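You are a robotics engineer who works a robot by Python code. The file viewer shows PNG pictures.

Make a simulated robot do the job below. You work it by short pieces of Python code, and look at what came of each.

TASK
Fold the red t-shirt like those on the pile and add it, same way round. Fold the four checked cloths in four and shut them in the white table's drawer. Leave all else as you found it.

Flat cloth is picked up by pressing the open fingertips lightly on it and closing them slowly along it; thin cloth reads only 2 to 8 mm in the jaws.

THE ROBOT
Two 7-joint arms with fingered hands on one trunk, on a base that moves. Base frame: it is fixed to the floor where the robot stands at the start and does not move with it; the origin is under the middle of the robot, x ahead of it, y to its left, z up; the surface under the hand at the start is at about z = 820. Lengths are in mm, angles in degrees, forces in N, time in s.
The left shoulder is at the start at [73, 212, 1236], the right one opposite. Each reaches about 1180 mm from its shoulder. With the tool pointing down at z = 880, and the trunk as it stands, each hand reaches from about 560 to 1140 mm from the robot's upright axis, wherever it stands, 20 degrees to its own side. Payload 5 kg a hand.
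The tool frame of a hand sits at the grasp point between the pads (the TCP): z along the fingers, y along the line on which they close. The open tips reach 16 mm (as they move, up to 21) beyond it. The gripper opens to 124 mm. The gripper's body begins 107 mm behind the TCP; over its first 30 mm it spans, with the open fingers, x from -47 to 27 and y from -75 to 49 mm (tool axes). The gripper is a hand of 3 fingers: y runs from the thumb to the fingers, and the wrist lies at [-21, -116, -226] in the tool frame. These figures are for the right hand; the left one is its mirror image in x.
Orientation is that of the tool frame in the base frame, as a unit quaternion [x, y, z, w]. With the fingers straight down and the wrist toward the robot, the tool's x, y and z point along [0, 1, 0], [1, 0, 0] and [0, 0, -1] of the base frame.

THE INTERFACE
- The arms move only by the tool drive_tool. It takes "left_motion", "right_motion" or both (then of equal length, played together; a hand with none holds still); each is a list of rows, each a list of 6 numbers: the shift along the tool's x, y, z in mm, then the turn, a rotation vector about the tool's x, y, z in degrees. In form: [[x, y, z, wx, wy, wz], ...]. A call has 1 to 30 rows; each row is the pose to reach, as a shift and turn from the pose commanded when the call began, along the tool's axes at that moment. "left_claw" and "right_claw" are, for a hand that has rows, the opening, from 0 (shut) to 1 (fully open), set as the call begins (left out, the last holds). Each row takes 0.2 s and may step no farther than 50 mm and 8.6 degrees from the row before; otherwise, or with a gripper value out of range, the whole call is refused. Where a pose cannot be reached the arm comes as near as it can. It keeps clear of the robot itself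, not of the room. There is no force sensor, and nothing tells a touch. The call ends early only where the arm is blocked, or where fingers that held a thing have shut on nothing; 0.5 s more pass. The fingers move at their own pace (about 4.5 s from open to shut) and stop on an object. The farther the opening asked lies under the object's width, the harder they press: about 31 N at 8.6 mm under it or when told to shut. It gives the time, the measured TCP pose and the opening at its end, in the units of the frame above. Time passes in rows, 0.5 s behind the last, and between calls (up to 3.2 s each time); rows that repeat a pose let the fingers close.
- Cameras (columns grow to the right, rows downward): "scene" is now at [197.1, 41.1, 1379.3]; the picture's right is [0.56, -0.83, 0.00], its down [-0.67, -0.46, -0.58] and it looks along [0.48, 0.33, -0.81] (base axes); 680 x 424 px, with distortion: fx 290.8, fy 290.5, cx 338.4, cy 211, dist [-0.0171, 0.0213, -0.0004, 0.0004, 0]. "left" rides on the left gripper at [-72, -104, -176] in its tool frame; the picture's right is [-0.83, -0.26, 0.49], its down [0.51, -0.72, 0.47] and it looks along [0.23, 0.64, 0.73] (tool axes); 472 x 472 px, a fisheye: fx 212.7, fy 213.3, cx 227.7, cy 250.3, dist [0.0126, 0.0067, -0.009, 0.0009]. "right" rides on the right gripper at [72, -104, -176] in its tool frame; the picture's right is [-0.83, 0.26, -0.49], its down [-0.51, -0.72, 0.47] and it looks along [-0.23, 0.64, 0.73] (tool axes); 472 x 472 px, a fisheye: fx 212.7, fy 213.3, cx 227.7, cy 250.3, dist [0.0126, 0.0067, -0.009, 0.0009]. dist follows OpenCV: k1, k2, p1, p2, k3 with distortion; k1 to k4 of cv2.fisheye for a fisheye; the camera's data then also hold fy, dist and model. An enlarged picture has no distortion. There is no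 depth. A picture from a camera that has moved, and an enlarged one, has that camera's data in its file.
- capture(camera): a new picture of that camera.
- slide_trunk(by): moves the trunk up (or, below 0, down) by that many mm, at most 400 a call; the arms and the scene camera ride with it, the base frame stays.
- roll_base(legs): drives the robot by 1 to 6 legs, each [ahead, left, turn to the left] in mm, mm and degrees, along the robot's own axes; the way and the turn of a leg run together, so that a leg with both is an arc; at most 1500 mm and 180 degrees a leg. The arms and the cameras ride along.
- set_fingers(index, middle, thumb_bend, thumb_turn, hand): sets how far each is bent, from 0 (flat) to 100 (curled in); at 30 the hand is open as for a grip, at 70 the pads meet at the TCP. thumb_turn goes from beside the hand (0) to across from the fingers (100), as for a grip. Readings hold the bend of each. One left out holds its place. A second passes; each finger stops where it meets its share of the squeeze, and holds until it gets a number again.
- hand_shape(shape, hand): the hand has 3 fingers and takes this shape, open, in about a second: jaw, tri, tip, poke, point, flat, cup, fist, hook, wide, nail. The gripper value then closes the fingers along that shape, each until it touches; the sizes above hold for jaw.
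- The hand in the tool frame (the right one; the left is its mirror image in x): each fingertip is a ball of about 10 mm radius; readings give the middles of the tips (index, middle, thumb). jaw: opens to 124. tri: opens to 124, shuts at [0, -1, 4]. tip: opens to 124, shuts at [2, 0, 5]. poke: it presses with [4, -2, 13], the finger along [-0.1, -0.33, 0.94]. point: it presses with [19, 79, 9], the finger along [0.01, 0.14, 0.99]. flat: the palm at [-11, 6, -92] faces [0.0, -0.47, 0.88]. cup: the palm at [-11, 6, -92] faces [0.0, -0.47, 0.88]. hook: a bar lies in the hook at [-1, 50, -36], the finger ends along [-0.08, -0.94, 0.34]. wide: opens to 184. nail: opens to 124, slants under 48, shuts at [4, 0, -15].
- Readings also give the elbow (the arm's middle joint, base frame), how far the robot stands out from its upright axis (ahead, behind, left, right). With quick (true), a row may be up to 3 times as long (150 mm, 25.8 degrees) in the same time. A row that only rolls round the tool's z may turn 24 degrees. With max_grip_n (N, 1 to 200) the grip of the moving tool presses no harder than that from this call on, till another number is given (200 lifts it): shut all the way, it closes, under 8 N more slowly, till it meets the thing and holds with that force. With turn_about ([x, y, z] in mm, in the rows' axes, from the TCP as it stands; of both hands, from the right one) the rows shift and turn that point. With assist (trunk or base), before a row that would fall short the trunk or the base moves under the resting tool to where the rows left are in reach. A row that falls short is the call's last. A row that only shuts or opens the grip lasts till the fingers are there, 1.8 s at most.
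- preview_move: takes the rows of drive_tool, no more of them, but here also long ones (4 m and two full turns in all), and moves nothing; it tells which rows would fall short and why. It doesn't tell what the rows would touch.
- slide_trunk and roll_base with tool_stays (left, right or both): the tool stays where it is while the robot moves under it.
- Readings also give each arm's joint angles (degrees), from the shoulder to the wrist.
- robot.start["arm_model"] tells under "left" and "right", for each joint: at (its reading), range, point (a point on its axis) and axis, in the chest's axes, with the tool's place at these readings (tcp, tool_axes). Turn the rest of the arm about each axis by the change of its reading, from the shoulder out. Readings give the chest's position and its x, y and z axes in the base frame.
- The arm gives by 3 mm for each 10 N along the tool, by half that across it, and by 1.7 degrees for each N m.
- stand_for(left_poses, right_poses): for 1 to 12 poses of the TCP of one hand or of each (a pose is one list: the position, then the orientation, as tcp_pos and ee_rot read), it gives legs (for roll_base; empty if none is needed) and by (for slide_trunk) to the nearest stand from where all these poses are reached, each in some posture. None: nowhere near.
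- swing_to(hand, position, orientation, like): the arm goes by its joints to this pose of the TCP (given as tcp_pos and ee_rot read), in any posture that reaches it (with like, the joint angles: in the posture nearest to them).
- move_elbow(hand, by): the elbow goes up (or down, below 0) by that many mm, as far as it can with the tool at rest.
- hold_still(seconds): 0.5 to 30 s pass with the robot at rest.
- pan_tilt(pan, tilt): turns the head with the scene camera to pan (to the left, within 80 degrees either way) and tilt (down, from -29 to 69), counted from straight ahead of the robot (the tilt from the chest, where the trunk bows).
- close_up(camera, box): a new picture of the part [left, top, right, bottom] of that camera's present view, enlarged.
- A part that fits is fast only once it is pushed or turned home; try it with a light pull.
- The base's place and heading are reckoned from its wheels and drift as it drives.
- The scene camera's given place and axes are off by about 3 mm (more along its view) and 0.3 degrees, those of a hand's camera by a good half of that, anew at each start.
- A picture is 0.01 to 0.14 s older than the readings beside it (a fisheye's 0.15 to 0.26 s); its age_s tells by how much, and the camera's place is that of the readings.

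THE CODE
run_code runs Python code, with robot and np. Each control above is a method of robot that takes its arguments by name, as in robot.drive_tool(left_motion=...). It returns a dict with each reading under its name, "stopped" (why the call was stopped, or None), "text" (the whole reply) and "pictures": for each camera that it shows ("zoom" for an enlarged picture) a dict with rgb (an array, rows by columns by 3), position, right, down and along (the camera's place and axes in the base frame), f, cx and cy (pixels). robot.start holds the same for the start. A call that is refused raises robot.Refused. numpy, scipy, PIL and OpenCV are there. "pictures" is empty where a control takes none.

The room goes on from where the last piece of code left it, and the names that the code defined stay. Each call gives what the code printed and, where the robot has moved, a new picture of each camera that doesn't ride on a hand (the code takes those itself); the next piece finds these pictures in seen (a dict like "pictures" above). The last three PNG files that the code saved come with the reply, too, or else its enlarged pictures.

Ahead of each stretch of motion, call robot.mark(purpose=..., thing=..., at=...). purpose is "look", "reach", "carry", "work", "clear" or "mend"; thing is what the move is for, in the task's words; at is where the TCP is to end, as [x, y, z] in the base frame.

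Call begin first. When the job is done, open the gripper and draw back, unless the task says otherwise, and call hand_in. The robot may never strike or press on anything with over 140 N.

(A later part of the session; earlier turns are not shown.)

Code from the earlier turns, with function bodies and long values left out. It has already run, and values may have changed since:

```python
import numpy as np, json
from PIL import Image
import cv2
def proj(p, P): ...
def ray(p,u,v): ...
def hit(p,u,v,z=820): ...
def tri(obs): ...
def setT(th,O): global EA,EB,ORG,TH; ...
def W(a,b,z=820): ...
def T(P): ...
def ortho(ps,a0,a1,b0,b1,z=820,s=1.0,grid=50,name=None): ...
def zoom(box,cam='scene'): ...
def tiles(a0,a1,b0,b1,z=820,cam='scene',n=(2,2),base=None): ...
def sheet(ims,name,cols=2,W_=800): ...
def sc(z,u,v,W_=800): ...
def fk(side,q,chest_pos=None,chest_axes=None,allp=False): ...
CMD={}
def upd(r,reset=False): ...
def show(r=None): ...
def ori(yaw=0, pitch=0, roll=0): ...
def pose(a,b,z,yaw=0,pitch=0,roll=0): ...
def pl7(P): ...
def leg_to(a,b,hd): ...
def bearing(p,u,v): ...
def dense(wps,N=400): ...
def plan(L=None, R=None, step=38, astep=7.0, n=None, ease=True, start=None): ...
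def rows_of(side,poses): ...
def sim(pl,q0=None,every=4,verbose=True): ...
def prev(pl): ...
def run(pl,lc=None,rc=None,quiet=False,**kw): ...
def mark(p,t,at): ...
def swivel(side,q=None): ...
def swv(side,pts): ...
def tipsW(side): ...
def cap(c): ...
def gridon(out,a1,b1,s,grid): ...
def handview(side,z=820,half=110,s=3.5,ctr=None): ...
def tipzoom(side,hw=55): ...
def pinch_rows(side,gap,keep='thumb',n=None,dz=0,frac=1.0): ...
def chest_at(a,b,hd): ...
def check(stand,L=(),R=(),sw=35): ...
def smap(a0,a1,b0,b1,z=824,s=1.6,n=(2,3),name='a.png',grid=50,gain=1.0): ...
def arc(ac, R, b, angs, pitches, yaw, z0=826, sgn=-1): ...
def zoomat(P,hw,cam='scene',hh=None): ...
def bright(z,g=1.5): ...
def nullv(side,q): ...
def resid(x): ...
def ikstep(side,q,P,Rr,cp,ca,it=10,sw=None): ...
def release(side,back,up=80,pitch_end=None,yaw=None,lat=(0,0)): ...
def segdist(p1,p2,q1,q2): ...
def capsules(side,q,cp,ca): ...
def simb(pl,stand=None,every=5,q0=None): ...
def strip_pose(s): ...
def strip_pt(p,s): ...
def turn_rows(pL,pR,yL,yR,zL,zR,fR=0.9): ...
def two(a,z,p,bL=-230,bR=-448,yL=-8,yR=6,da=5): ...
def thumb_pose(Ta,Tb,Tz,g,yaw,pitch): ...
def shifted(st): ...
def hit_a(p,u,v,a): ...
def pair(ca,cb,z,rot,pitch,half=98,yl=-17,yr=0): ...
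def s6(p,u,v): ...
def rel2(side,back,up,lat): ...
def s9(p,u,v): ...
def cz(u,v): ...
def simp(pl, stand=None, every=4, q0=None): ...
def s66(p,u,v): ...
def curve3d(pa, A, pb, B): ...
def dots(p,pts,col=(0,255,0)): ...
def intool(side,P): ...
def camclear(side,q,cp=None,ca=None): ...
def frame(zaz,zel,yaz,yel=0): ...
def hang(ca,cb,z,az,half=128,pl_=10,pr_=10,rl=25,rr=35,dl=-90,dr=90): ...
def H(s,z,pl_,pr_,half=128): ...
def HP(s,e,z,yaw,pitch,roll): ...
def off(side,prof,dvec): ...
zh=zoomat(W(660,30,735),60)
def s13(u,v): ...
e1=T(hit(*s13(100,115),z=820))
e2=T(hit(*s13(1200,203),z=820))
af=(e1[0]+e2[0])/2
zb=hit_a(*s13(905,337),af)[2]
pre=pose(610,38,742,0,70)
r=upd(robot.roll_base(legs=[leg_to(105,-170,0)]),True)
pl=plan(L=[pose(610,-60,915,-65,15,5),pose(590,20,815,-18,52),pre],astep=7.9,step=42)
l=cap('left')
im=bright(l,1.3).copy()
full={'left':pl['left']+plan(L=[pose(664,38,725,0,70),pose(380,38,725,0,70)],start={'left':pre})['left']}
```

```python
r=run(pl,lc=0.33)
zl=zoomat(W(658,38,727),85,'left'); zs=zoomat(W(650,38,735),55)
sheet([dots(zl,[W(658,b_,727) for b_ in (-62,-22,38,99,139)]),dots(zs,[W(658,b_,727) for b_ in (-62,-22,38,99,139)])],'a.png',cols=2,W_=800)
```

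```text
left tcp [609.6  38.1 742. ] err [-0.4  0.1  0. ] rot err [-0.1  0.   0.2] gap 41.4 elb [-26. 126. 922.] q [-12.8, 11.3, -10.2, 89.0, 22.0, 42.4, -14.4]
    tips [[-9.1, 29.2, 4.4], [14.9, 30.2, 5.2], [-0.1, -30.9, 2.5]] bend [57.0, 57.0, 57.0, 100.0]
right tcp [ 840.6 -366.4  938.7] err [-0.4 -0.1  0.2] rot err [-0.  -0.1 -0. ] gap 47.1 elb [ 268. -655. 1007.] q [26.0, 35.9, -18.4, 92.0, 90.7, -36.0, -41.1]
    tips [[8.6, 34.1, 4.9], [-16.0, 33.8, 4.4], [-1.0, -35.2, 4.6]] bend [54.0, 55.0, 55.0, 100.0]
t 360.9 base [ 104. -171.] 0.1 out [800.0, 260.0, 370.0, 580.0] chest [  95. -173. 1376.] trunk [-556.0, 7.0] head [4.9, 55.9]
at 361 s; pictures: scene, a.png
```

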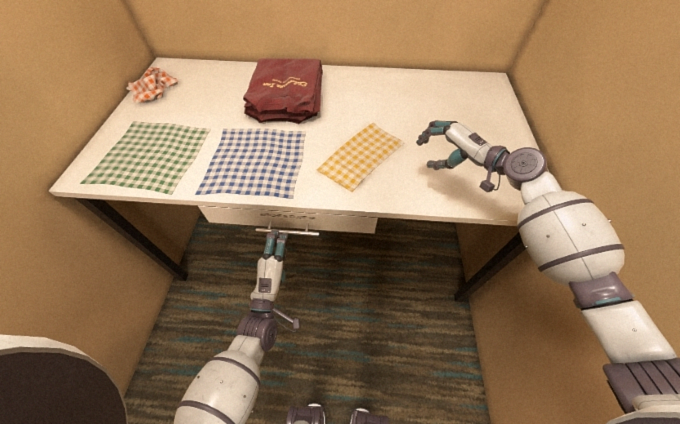

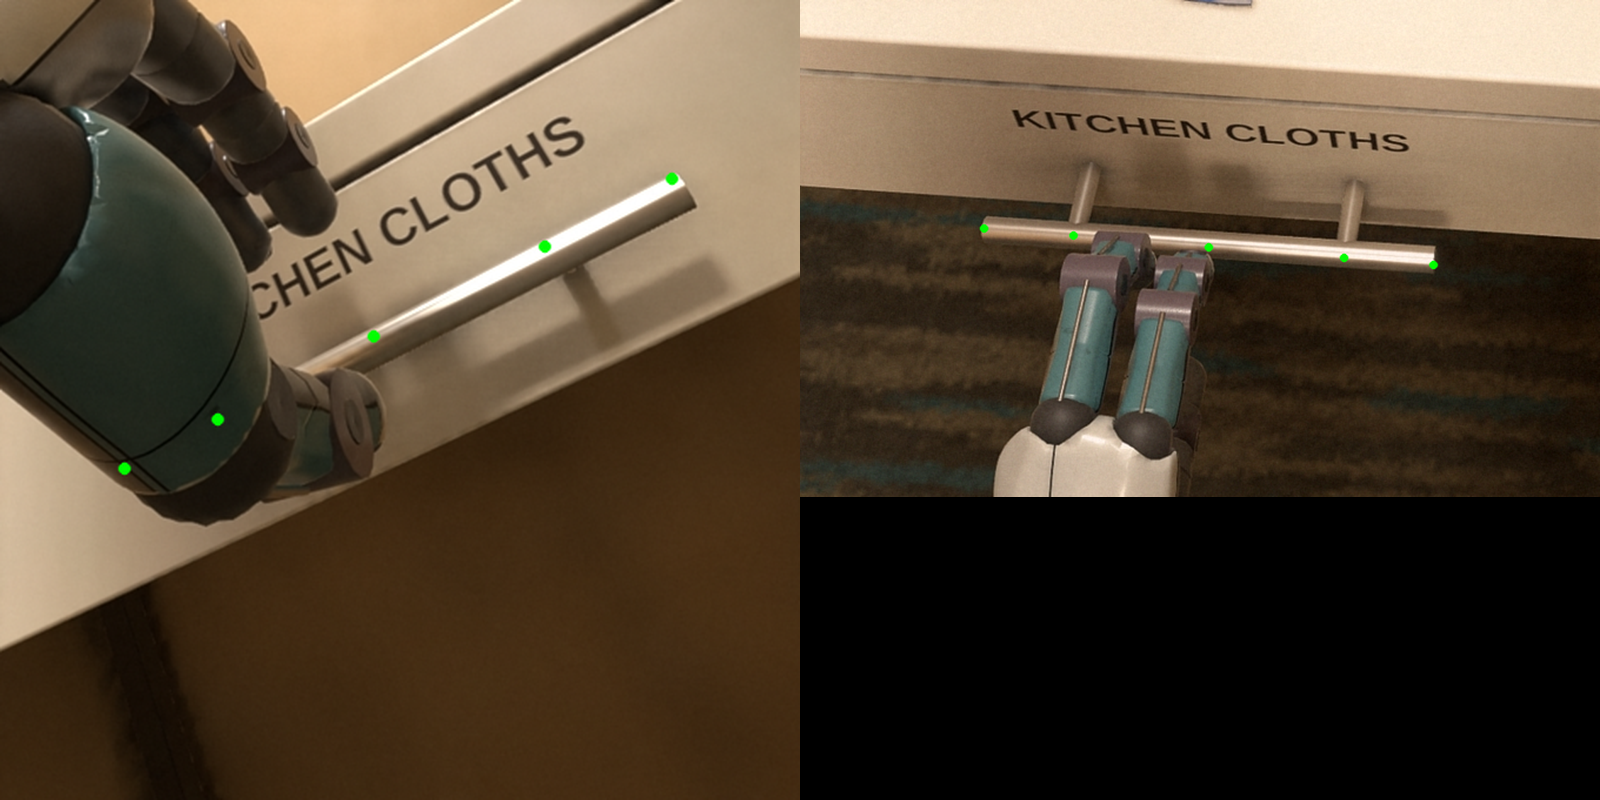

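```python
X,e=tri([sc(zl,687,191),sc(zs,635,258)]); print(T(X).round(1),np.round(e,1))
ps=smap(660,1140,-360,360,z=823,s=2.0,n=(2,3),name='a.png',grid=50)
```

```text
[663.6 -63.1 722.7] [1.4 1.4]
at 361 s; pictures: a.png
```

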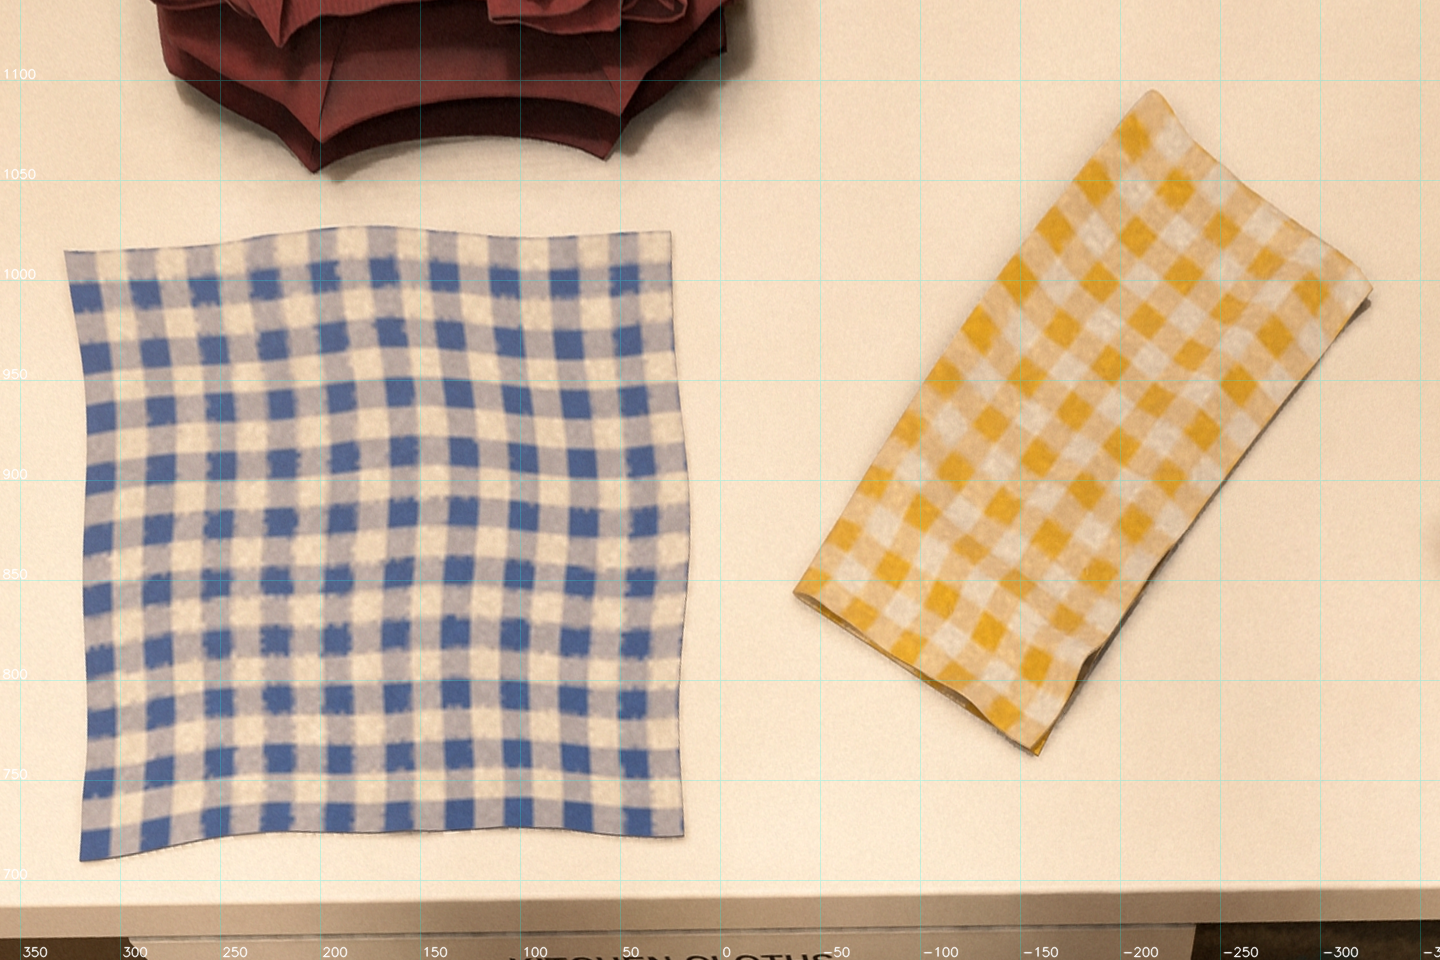

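```python
g=pose(665,36,722,0,70)
r=run(plan(L=[g],n=5),quiet=True)
r=run({'left':[g]*2},lc=0)
t1=tipzoom('left',60)
e=pose(445,33,722,0,70)
mark('work',"white table's drawer",e)
r=run(plan(L=[e],step=24))
sheet([t1,tipzoom('left',60)],'b.png',cols=2,W_=600)
z=zoomat(W(570,30,740),130); Image.fromarray(bright(z,1.3)).resize((1360,846),Image.LANCZOS).save('a.png')
```

```text
left tcp [669.2  36.3 719.1] err [ 4.2  0.3 -2.9] rot err [0.1 0.1 0.2] gap 4.2 elb [ 36. 118. 906.] q [-5.2, 10.4, -11.1, 80.6, 21.6, 42.8, -13.1]
    tips [[-6.6, 10.5, 4.2], [14.1, 9.0, 3.0], [0.1, -4.8, 0.8]] bend [70.0, 71.0, 72.0, 100.0]
right tcp [ 841.7 -366.5  938.5] err [ 0.7 -0.2  0. ] rot err [0. 0. 0.] gap 47.1 elb [ 268. -655. 1007.] q [26.0, 35.9, -18.4, 92.0, 90.7, -36.0, -41.0]
    tips [[8.6, 34.1, 4.9], [-16.0, 33.8, 4.4], [-1.0, -35.2, 4.6]] bend [54.0, 55.0, 55.0, 100.0]
t 365.1 base [ 104. -171.] 0.1 out [800.0, 260.0, 360.0, 580.0] chest [  96. -173. 1376.] trunk [-556.0, 7.0] head [4.9, 55.9]
left tcp [451.9  33.1 718.5] err [ 6.9  0.1 -3.5] rot err [0.2 0.  0.1] gap 4.2 elb [-132.  133.  972.] q [-27.2, 12.3, -11.2, 92.1, 20.3, 53.6, -14.0]
    tips [[-6.6, 10.5, 4.2], [14.1, 9.0, 3.0], [0.1, -4.0, 0.4]] bend [70.0, 71.0, 72.0, 100.0]
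right tcp [ 841.6 -366.3  937.9] err [ 0.6 -0.  -0.6] rot err [ 0.1 -0.1  0.1] gap 47.1 elb [ 267. -654. 1007.] q [25.9, 35.8, -18.4, 91.9, 90.8, -36.0, -41.2]
    tips [[8.6, 34.1, 4.9], [-16.0, 33.8, 4.4], [-1.0, -35.2, 4.6]] bend [54.0, 55.0, 55.0, 100.0]
t 368.5 base [ 104. -171.] 0.1 out [800.0, 330.0, 380.0, 570.0] chest [  96. -173. 1376.] trunk [-556.0, 7.0] head [4.9, 55.9]
at 369 s; pictures: scene, b.png, a.png
```

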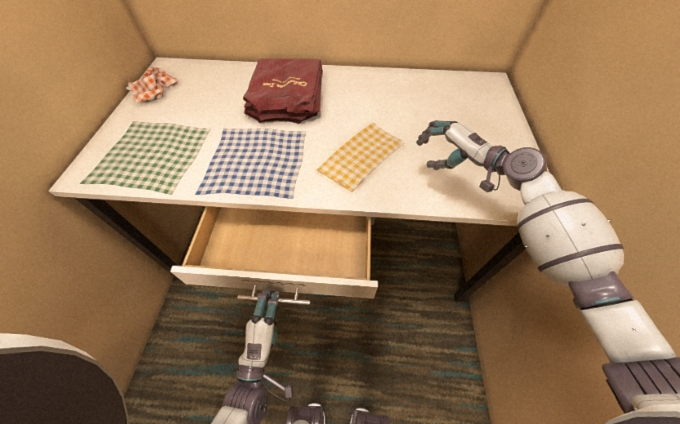

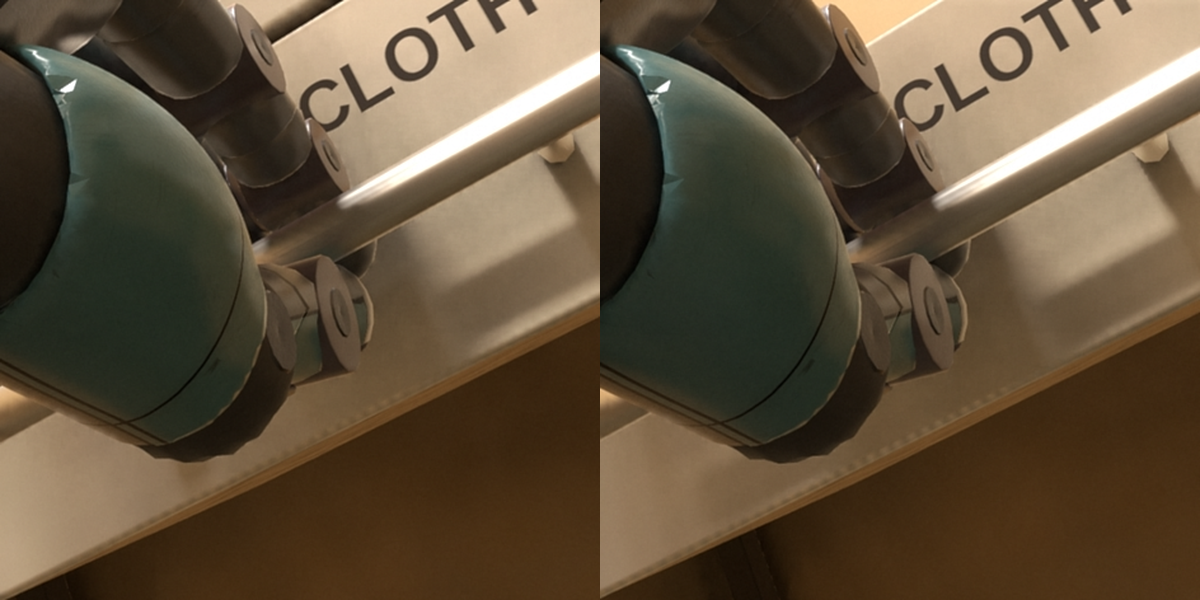

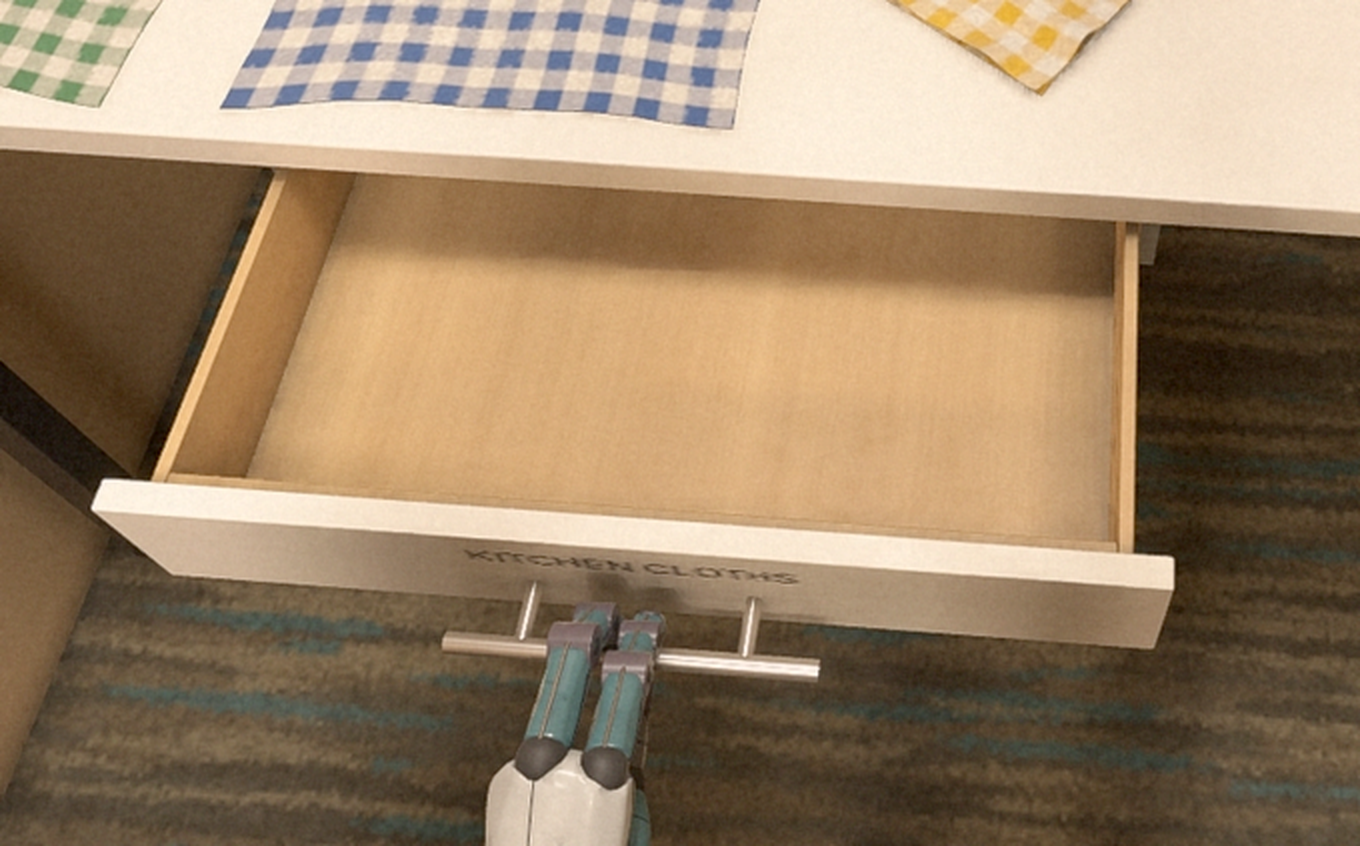

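```python
def d13(u,v): return sc(z,u,v,1360)
for nm,uv,zz in (('front top L out',(92,510),790),('front top L in',(103,480),790),('front top R out',(1172,590),790),('front top R in',(1172,557),790)): print(nm,T(hit(*d13(*uv),z=zz)).round())
print('bottom L',hit_a(*d13(172,574),476).round(),'bottom R',hit_a(*d13(1153,648),481).round())
for zz in (790,780,770,760): print('wall top',zz,[T(hit(*d13(*uv),z=zz)).round()[:2] for uv in ((290,170),(168,475),(1127,222),(1117,548),(640,508))])
for zz in (720,710,700,690): print('floor',zz,[T(hit(*d13(*uv),z=zz)).round()[:2] for uv in ((357,173),(247,477),(1115,222),(1108,542))])
```

```text
front top L out [474. 313. 790.]
front top L in [490. 314. 790.]
front top R out [ 482. -243.  790.]
front top R in [ 499. -243.  790.]
bottom L [476. 317. 689.] bottom R [ 481. -243.  699.]
wall top 790 [array([692., 284.]), array([496., 282.]), array([ 700., -214.]), array([ 501., -215.]), array([501.,  31.])]
wall top 780 [array([698., 290.]), array([500., 288.]), array([ 706., -214.]), array([ 505., -216.]), array([504.,  34.])]
wall top 770 [array([705., 296.]), array([504., 294.]), array([ 713., -215.]), array([ 509., -216.]), array([508.,  37.])]
wall top 760 [array([711., 302.]), array([508., 300.]), array([ 719., -216.]), array([ 513., -217.]), array([512.,  39.])]
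floor 720 [array([738., 283.]), array([526., 278.]), array([ 745., -211.]), array([ 532., -215.])]
floor 710 [array([745., 288.]), array([530., 284.]), array([ 751., -211.]), array([ 535., -215.])]
floor 700 [array([751., 294.]), array([534., 289.]), array([ 758., -212.]), array([ 539., -216.])]
floor 690 [array([758., 299.]), array([537., 295.]), array([ 765., -212.]), array([ 543., -216.])]
at 369 s; pictures: none, as the robot has not moved
```

```python
l=cap('left'); print(T(l['position']).round())
zu=zoomat(W(700,-100,695),75,'left'); im=bright(zu,2.0).copy()
for a_ in (500,600,700,800,900,1000):
    u,v=proj(zu,W(a_,-225,697)); cv2.circle(im,(int(u),int(v)),1,(0,255,0),-1); cv2.putText(im,str(a_),(int(u)+2,int(v)+10),0,0.3,(255,255,0),1)
Image.fromarray(im).resize((1180,1180),Image.LANCZOS).save('a.png')
```

```text
[251. -39. 681.]
at 369 s; pictures: a.png
```

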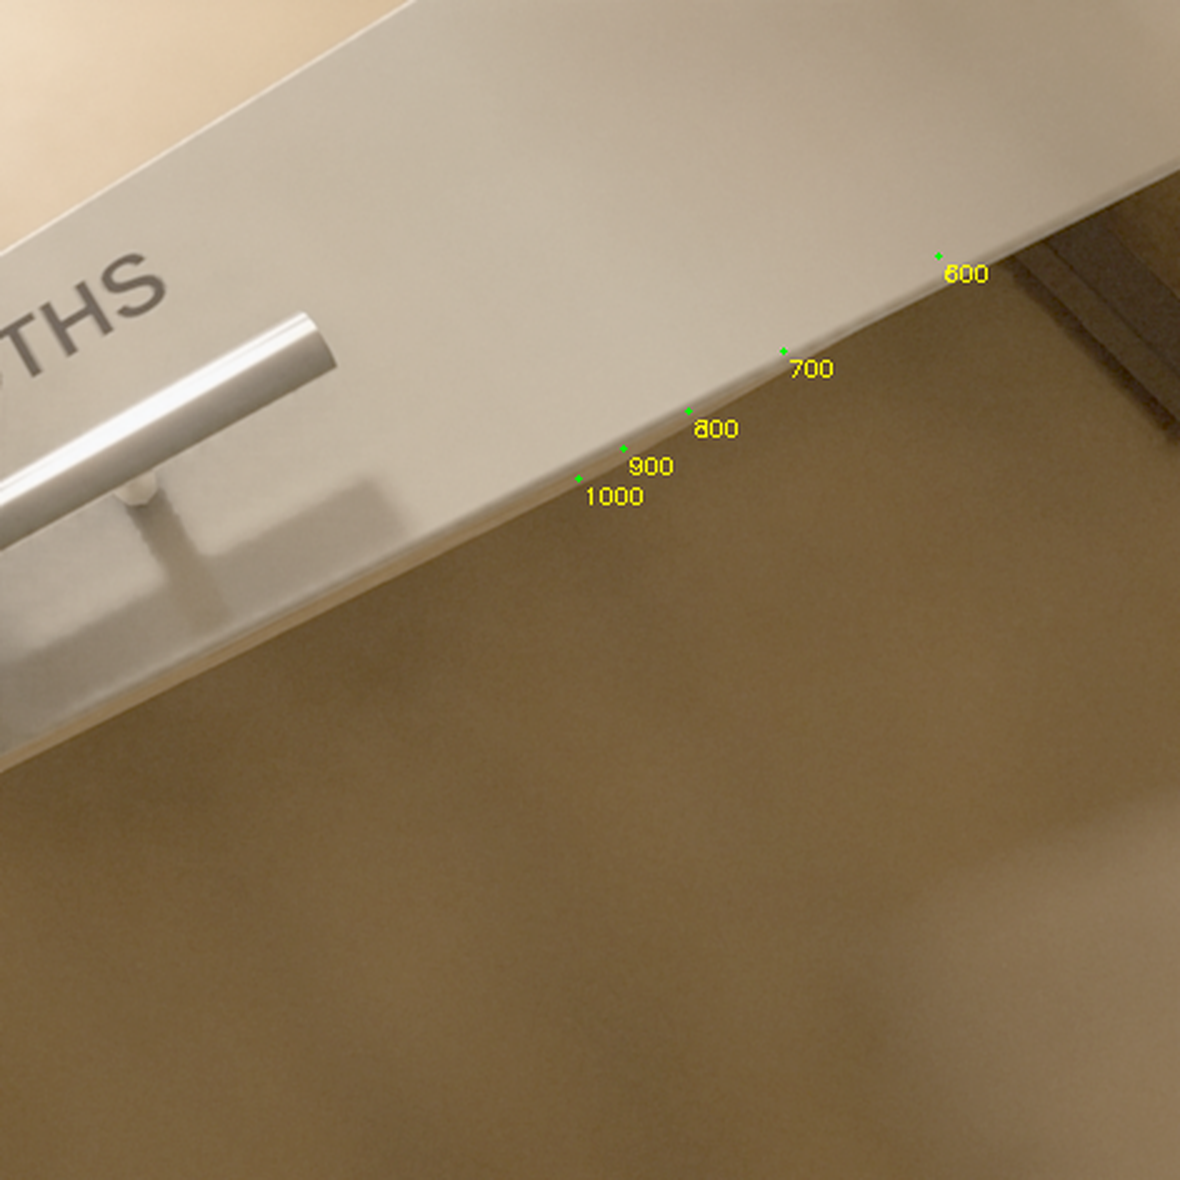

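```python
e=pose(372,32,720,0,70)
pl=plan(L=[e],n=8,ease=False)
prev({'left':pl['left']+[pose(335,45,735,-8,66),pose(325,70,800,-12,55)]})
mark('work',"white table's drawer",e)
r=run(pl,max_grip_n=16)
z=zoomat(W(540,30,740),135); Image.fromarray(bright(z,1.3)).resize((1360,846),Image.LANCZOS).save('a.png')
```

```text
preview: every row is in reach
left tcp [378.4  32.1 718.7] err [ 6.4  0.1 -1.3] rot err [ 0.2 -0.1  0.1] gap 2.3 elb [-175.  139. 1002.] q [-33.5, 13.1, -12.0, 93.2, 19.8, 59.4, -14.2]
    tips [[-7.9, 11.3, 4.7], [15.1, 10.3, 4.7], [-0.9, -4.8, 2.2]] bend [69.0, 70.0, 71.0, 100.0]
right tcp [ 841.7 -366.2  938.1] err [ 0.7  0.1 -0.4] rot err [ 0.1 -0.1  0.1] gap 47.1 elb [ 268. -656. 1007.] q [26.0, 35.9, -18.4, 92.1, 90.6, -35.9, -41.0]
    tips [[8.6, 34.1, 4.9], [-16.0, 33.8, 4.4], [-1.0, -35.2, 4.6]] bend [54.0, 55.0, 55.0, 100.0]
t 370.6 base [ 104. -171.] 0.1 out [800.0, 370.0, 390.0, 580.0] chest [  97. -173. 1375.] trunk [-556.0, 7.0] head [4.9, 55.9]
at 371 s; pictures: scene, a.png
```

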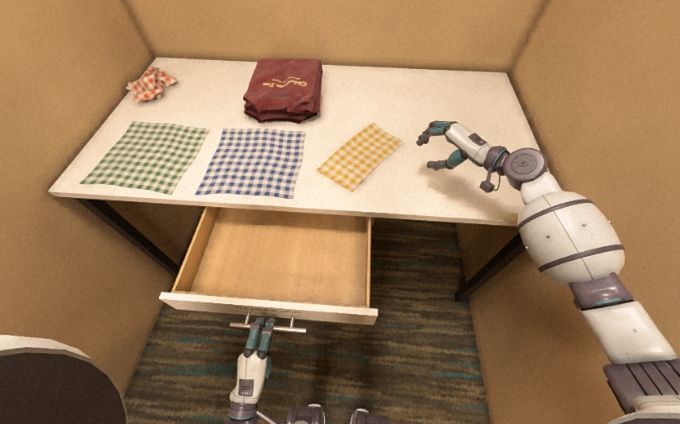

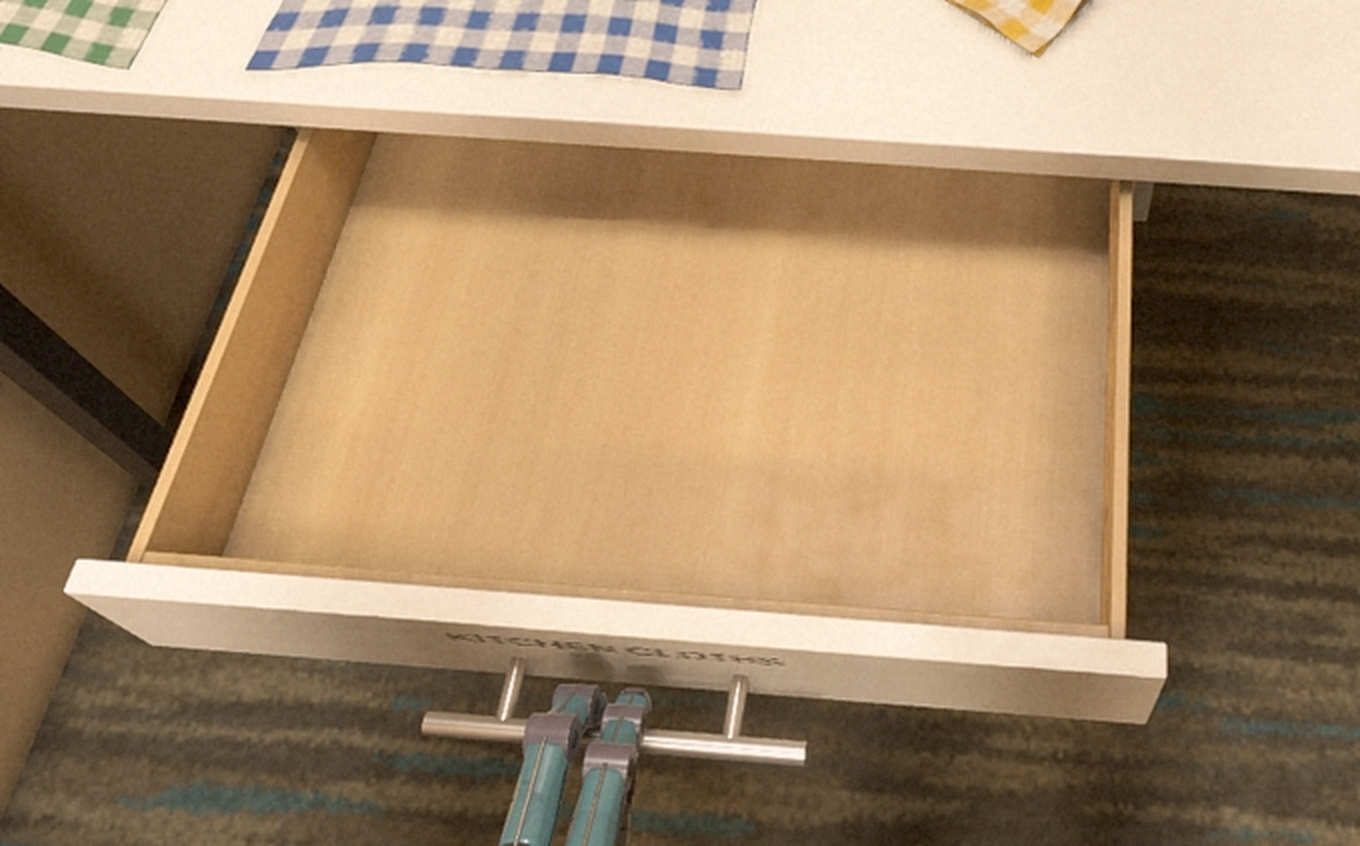

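```python
pL,RL=CMD['left']; pL=pL+W(5,0,0)
rows0=[(pL,RL),(pL,RL),(pL,RL),(pL-RL.apply([0,0,8]),RL),(pL-RL.apply([0,0,22]),RL)]
Lw=[pose(335,45,740,-6,66),pose(335,85,820,-10,52),pose(480,190,930,-5,30),pose(760,290,930,0,8)]
pre=pose(924,-183,872,-36.5,1)
pl2=plan(L=Lw,start={'left':rows0[-1]},step=44)
n=5+len(pl2['left'])
plR=plan(R=[pose(880,-260,925,5,18,5),pre],n=n)
pl={'left':rows0+pl2['left'],'right':plR['right']}
print(n); q=simp(pl); print({k:camclear(k,q[k]) for k in q}); simb(pl,every=6); prev(pl)
```

```text
30
left plain: elbow end [194. 325. 995.] b range 139.0 325.0 z min 978.0 q [ 15.  36.   5. 106.  35. -68.   5.] e 0.0
right plain: elbow end [ 411. -286. 1005.] b range -658.0 -286.0 z min 945.0 q [ 43. -10. -18.  71. -30. -85.  55.] e 0.0
{'left': (106, 0), 'right': (106, 0)}
0  l tcp[377  32 720] elb[  74  352 1011] q[  1  45 -78  93  72  94 -47] e0 r tcp[ 842 -362  938] elb[ 284 -705 1057] q[ 31  44 -32  93  97 -25 -38] e0 d 283
6  l tcp[336  43 737] elb[  75  387 1045] q[  1  51 -83  99  72  94 -47] e0 r tcp[ 853 -329  937] elb[ 304 -697 1060] q[ 35  44 -38  98  52 -25   9] e0 d 283
12  l tcp[341 101 843] elb[ 114  488 1204] q[  9  74 -92 126  87  81 -52] e0 r tcp[ 874 -274  928] elb[ 336 -588  997] q[ 35  28 -34 101  15 -53  35] e0 d 283
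18  l tcp[514 207 930] elb[ 123  519 1371] q[ 28  94 -75 137 137  48 -61] e0 r tcp[ 899 -222  909] elb[ 390 -467  986] q[ 40  13 -35  91  -4 -76  50] e0 d 283
24  l tcp[683 270 930] elb[ 175  511 1308] q[  42   83  -63  121  164   37 -107] e192 r tcp[ 916 -193  884] elb[ 427 -390 1006] q[ 45   3 -35  78 -12 -86  61] e0 d 283
29  l tcp[760 290 930] elb[ 221  497 1273] q[  49   76  -59  116  164   47 -124] e320 r tcp[ 924 -183  872] elb[ 444 -359 1021] q[ 48   0 -34  71 -14 -89  66] e0 d 283
arms apart 283 max ik err 319.6 b range -785 589
preview: left hand would fall short: row 5, 6, 7 (row 5: the arm would meet the robot's body; short by 7.0 mm and 0.0 degrees; another posture of the arm reaches the last pose; with assist the robot looks for a place from which the rows are in reach)
at 371 s; pictures: scene
```

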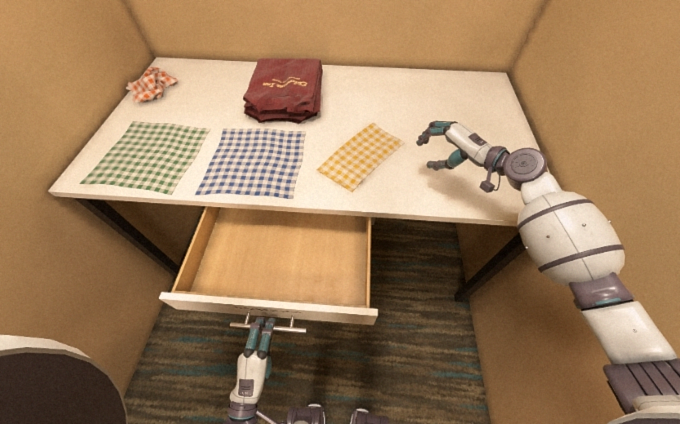

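```python
rows0=[pose(377,33,720,-1,70),pose(377,35,720,-4,70),pose(376,37,720,-7,69),pose(368,41,723,-10,68),pose(355,46,728,-12,67)]
Lw=[pose(337,56,742,-13,64),pose(338,95,820,-12,52),pose(480,190,925,-5,30),pose(760,290,930,0,8)]
pl2=plan(L=Lw,start={'left':rows0[-1]},step=44)
n=5+len(pl2['left'])
plR=plan(R=[pose(880,-260,925,5,18,5),pre],n=n)
pl={'left':rows0+pl2['left'],'right':plR['right']}
print(n); q=simp(pl); r=prev(pl)
```

```text
29
left plain: elbow end [194. 328. 997.] b range 145.0 328.0 z min 980.0 q [ 15.  37.   5. 106.  35. -67.   5.] e 0.0
right plain: elbow end [ 411. -286. 1005.] b range -658.0 -286.0 z min 945.0 q [ 43. -10. -18.  71. -29. -85.  55.] e 0.0
preview: every row is in reach
at 371 s; pictures: scene
```

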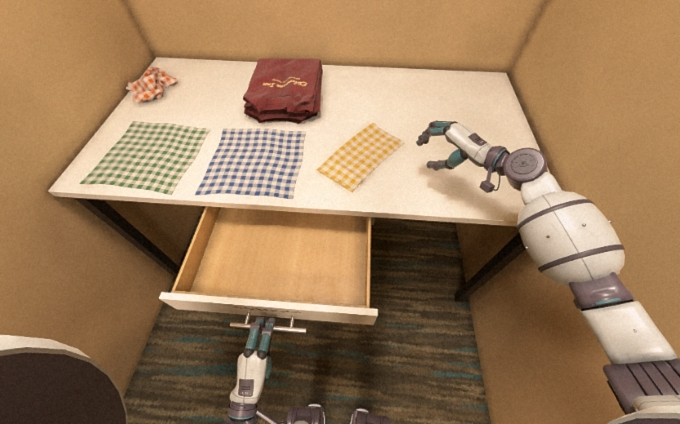

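```python
mark('reach','yellow checked cloth',pose(924,-183,838,-36.5,1))
r=run(pl,lc=0.385,rc=0.44,max_grip_n=200)
im,pz=handview('right',z=824,half=175,s=2.6)
Image.fromarray(im).save('a.png')
```

```text
left tcp [759.1 289.9 930.4] err [-0.9 -0.1  0.4] rot err [ 0.2  0.1 -0.2] gap 47.9 elb [ 192.  338. 1005.] q [15.3, 38.3, 3.8, 105.4, 35.2, -66.5, 6.9]
    tips [[-7.7, 33.1, 4.9], [16.7, 33.3, 5.7], [-0.2, -35.5, 3.4]] bend [55.0, 55.0, 55.0, 100.0]
right tcp [ 923.8 -183.1  872.3] err [-0.2 -0.1  0.3] rot err [-0.2  0.1  0.2] gap 52.4 elb [ 451. -374. 1029.] q [49.5, 1.5, -37.9, 70.3, -10.8, -89.6, 68.6]
    tips [[7.7, 36.9, 5.3], [-16.0, 37.2, 5.2], [-0.3, -38.6, 3.8]] bend [53.0, 52.0, 53.0, 100.0]
t 376.9 base [ 104. -171.] 0.1 out [890.0, 260.0, 590.0, 290.0] chest [  95. -173. 1376.] trunk [-556.0, 7.0] head [4.9, 55.9]
at 377 s; pictures: scene, a.png
```

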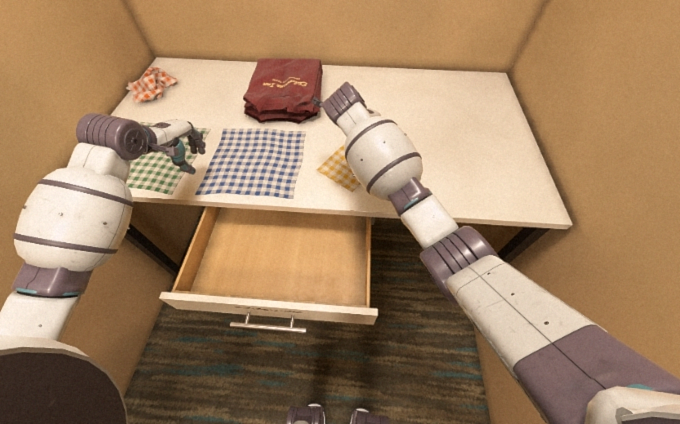

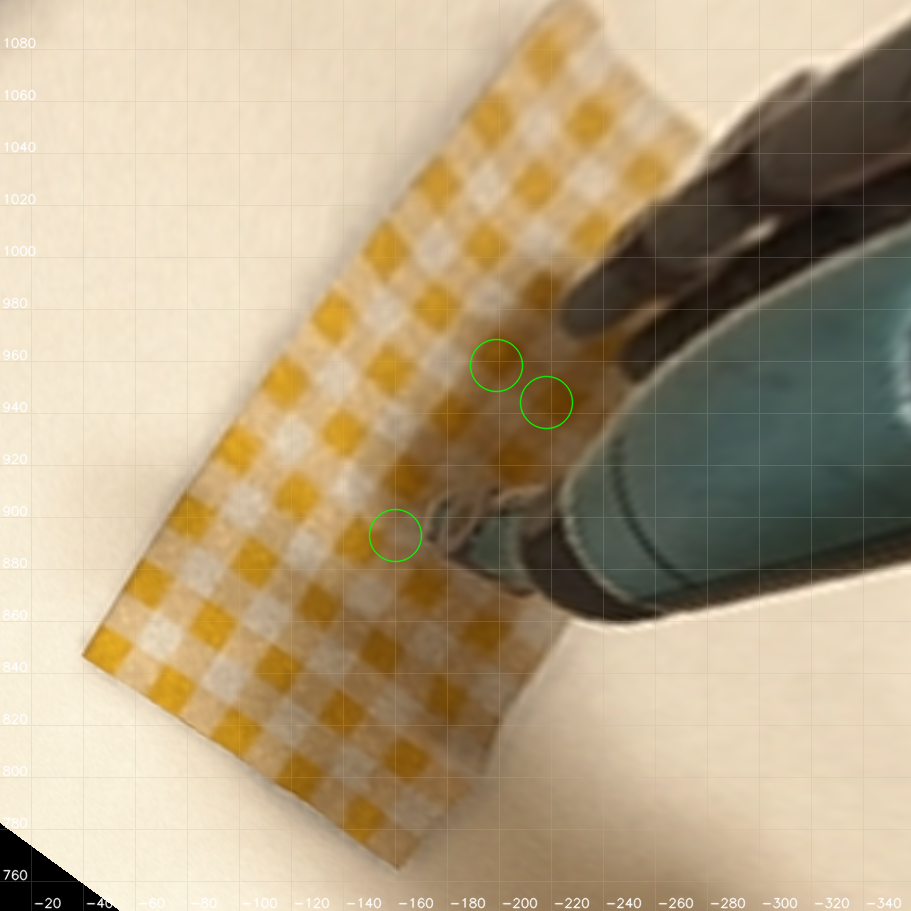

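```python
g=pose(930,-183.5,837,-36.5,1)
r=run(plan(R=[g],n=4))
mark('work','yellow checked cloth',g)
r=run({'right':[g]*2},rc=0)
t2=tipzoom('right',100)
r=run(plan(R=[pose(930,-183.5,900,-36.5,1)],n=5))
t3=tipzoom('right',100); t4=zoomat(W(930,-183,850),45,'left')
sheet([t2,t3,t4],'a.png',cols=3,W_=640)
```

```text
left tcp [758.1 290.2 930.8] err [-1.9  0.2  0.8] rot err [-0.   0.1 -0.1] gap 47.9 elb [ 191.  337. 1005.] q [15.2, 38.2, 3.8, 105.4, 35.2, -66.3, 6.9]
    tips [[-7.7, 33.1, 4.9], [16.7, 33.3, 5.7], [-0.2, -35.5, 3.4]] bend [55.0, 55.0, 55.0, 100.0]
right tcp [ 929.8 -183.2  839.9] err [-0.2  0.3  2.9] rot err [0.3 0.  0.1] gap 52.8 elb [ 450. -367. 1029.] q [49.3, 0.7, -37.8, 65.6, -11.2, -85.5, 69.6]
    tips [[7.7, 36.9, 5.3], [-16.0, 37.2, 5.2], [-0.3, -38.6, 3.8]] bend [53.0, 52.0, 53.0, 100.0]
t 378.2 base [ 104. -171.] 0.1 out [890.0, 260.0, 590.0, 290.0] chest [  94. -173. 1376.] trunk [-556.0, 7.0] head [4.9, 55.9]
left tcp [759.  290.5 931.1] err [-1.   0.5  1.1] rot err [-0.   0.1 -0.1] gap 47.9 elb [ 192.  338. 1005.] q [15.3, 38.2, 3.8, 105.3, 35.2, -66.3, 6.9]
    tips [[-7.7, 33.1, 4.9], [16.7, 33.3, 5.7], [-0.2, -35.5, 3.4]] bend [55.0, 55.0, 55.0, 100.0]
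right tcp [ 930.5 -182.9  840.8] err [0.5 0.6 3.8] rot err [-0.1  0.2  0. ] gap 0.0 elb [ 449. -366. 1028.] q [49.3, 0.7, -37.9, 65.8, -11.4, -85.5, 69.7]
    tips [[8.8, 0.5, 4.4], [-14.7, 3.1, 4.5], [-1.9, -11.5, 3.9]] bend [70.0, 71.0, 70.0, 100.0]
t 381.1 base [ 104. -171.] 0.1 out [880.0, 260.0, 590.0, 290.0] chest [  94. -173. 1376.] trunk [-556.0, 7.0] head [4.9, 55.9]
left tcp [759.7 290.2 931.3] err [-0.3  0.2  1.3] rot err [-0.   0.1 -0.1] gap 47.9 elb [ 192.  338. 1005.] q [15.4, 38.3, 3.8, 105.4, 35.2, -66.4, 6.9]
    tips [[-7.7, 33.1, 4.9], [16.7, 33.3, 5.7], [-0.2, -35.5, 3.4]] bend [55.0, 55.0, 55.0, 100.0]
right tcp [ 930.2 -183.9  901.4] err [ 0.2 -0.4  1.4] rot err [-0.1 -0.   0.1] gap 0.0 elb [ 462. -373. 1040.] q [51.3, 1.5, -37.5, 71.3, -9.9, -91.8, 67.3]
    tips [[8.7, -0.1, 3.7], [-14.7, 3.1, 4.5], [-1.3, -10.1, 4.3]] bend [71.0, 71.0, 70.0, 100.0]
t 382.5 base [ 104. -171.] 0.1 out [880.0, 260.0, 590.0, 290.0] chest [  95. -173. 1376.] trunk [-556.0, 7.0] head [4.9, 55.9]
at 383 s; pictures: scene, a.png
```

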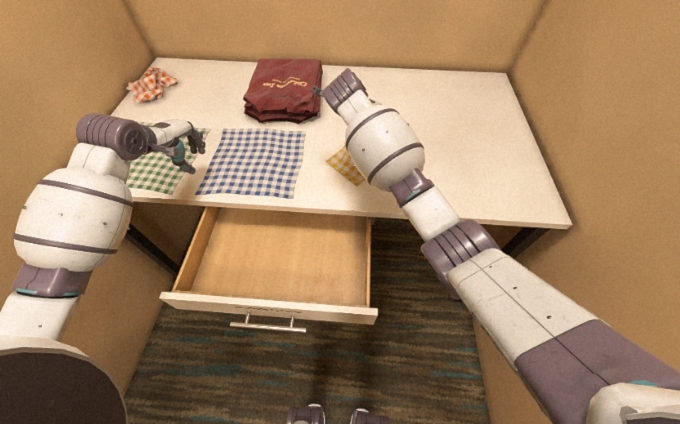

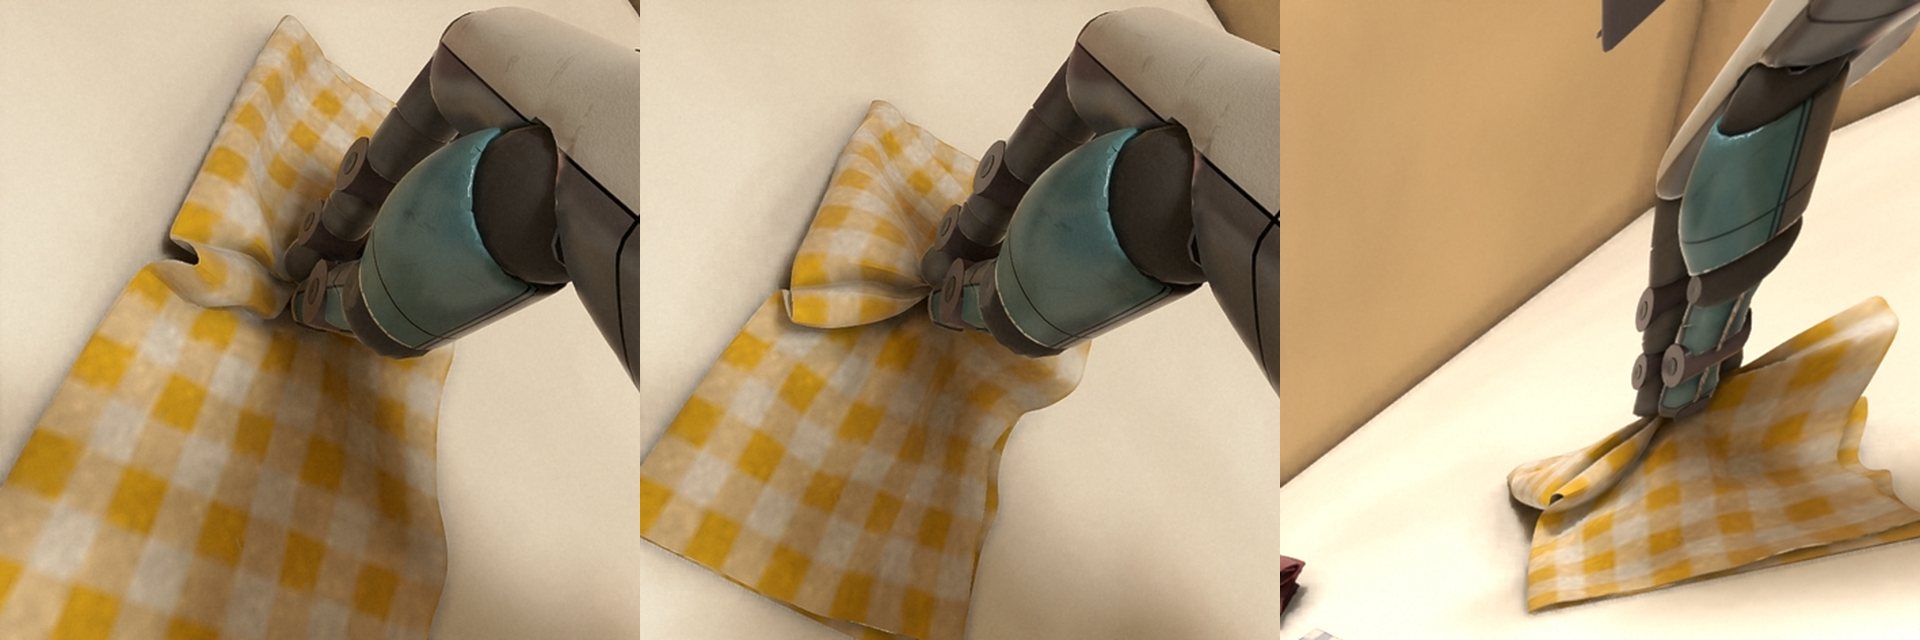

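```python
t3=tipzoom('right',75); t4=zoomat(W(915,-200,850),42,'left'); t5=zoomat(W(880,-170,835),50)
sheet([t3,t4,t5],'a.png',cols=2,W_=900)
```

```text
at 383 s; pictures: a.png
```

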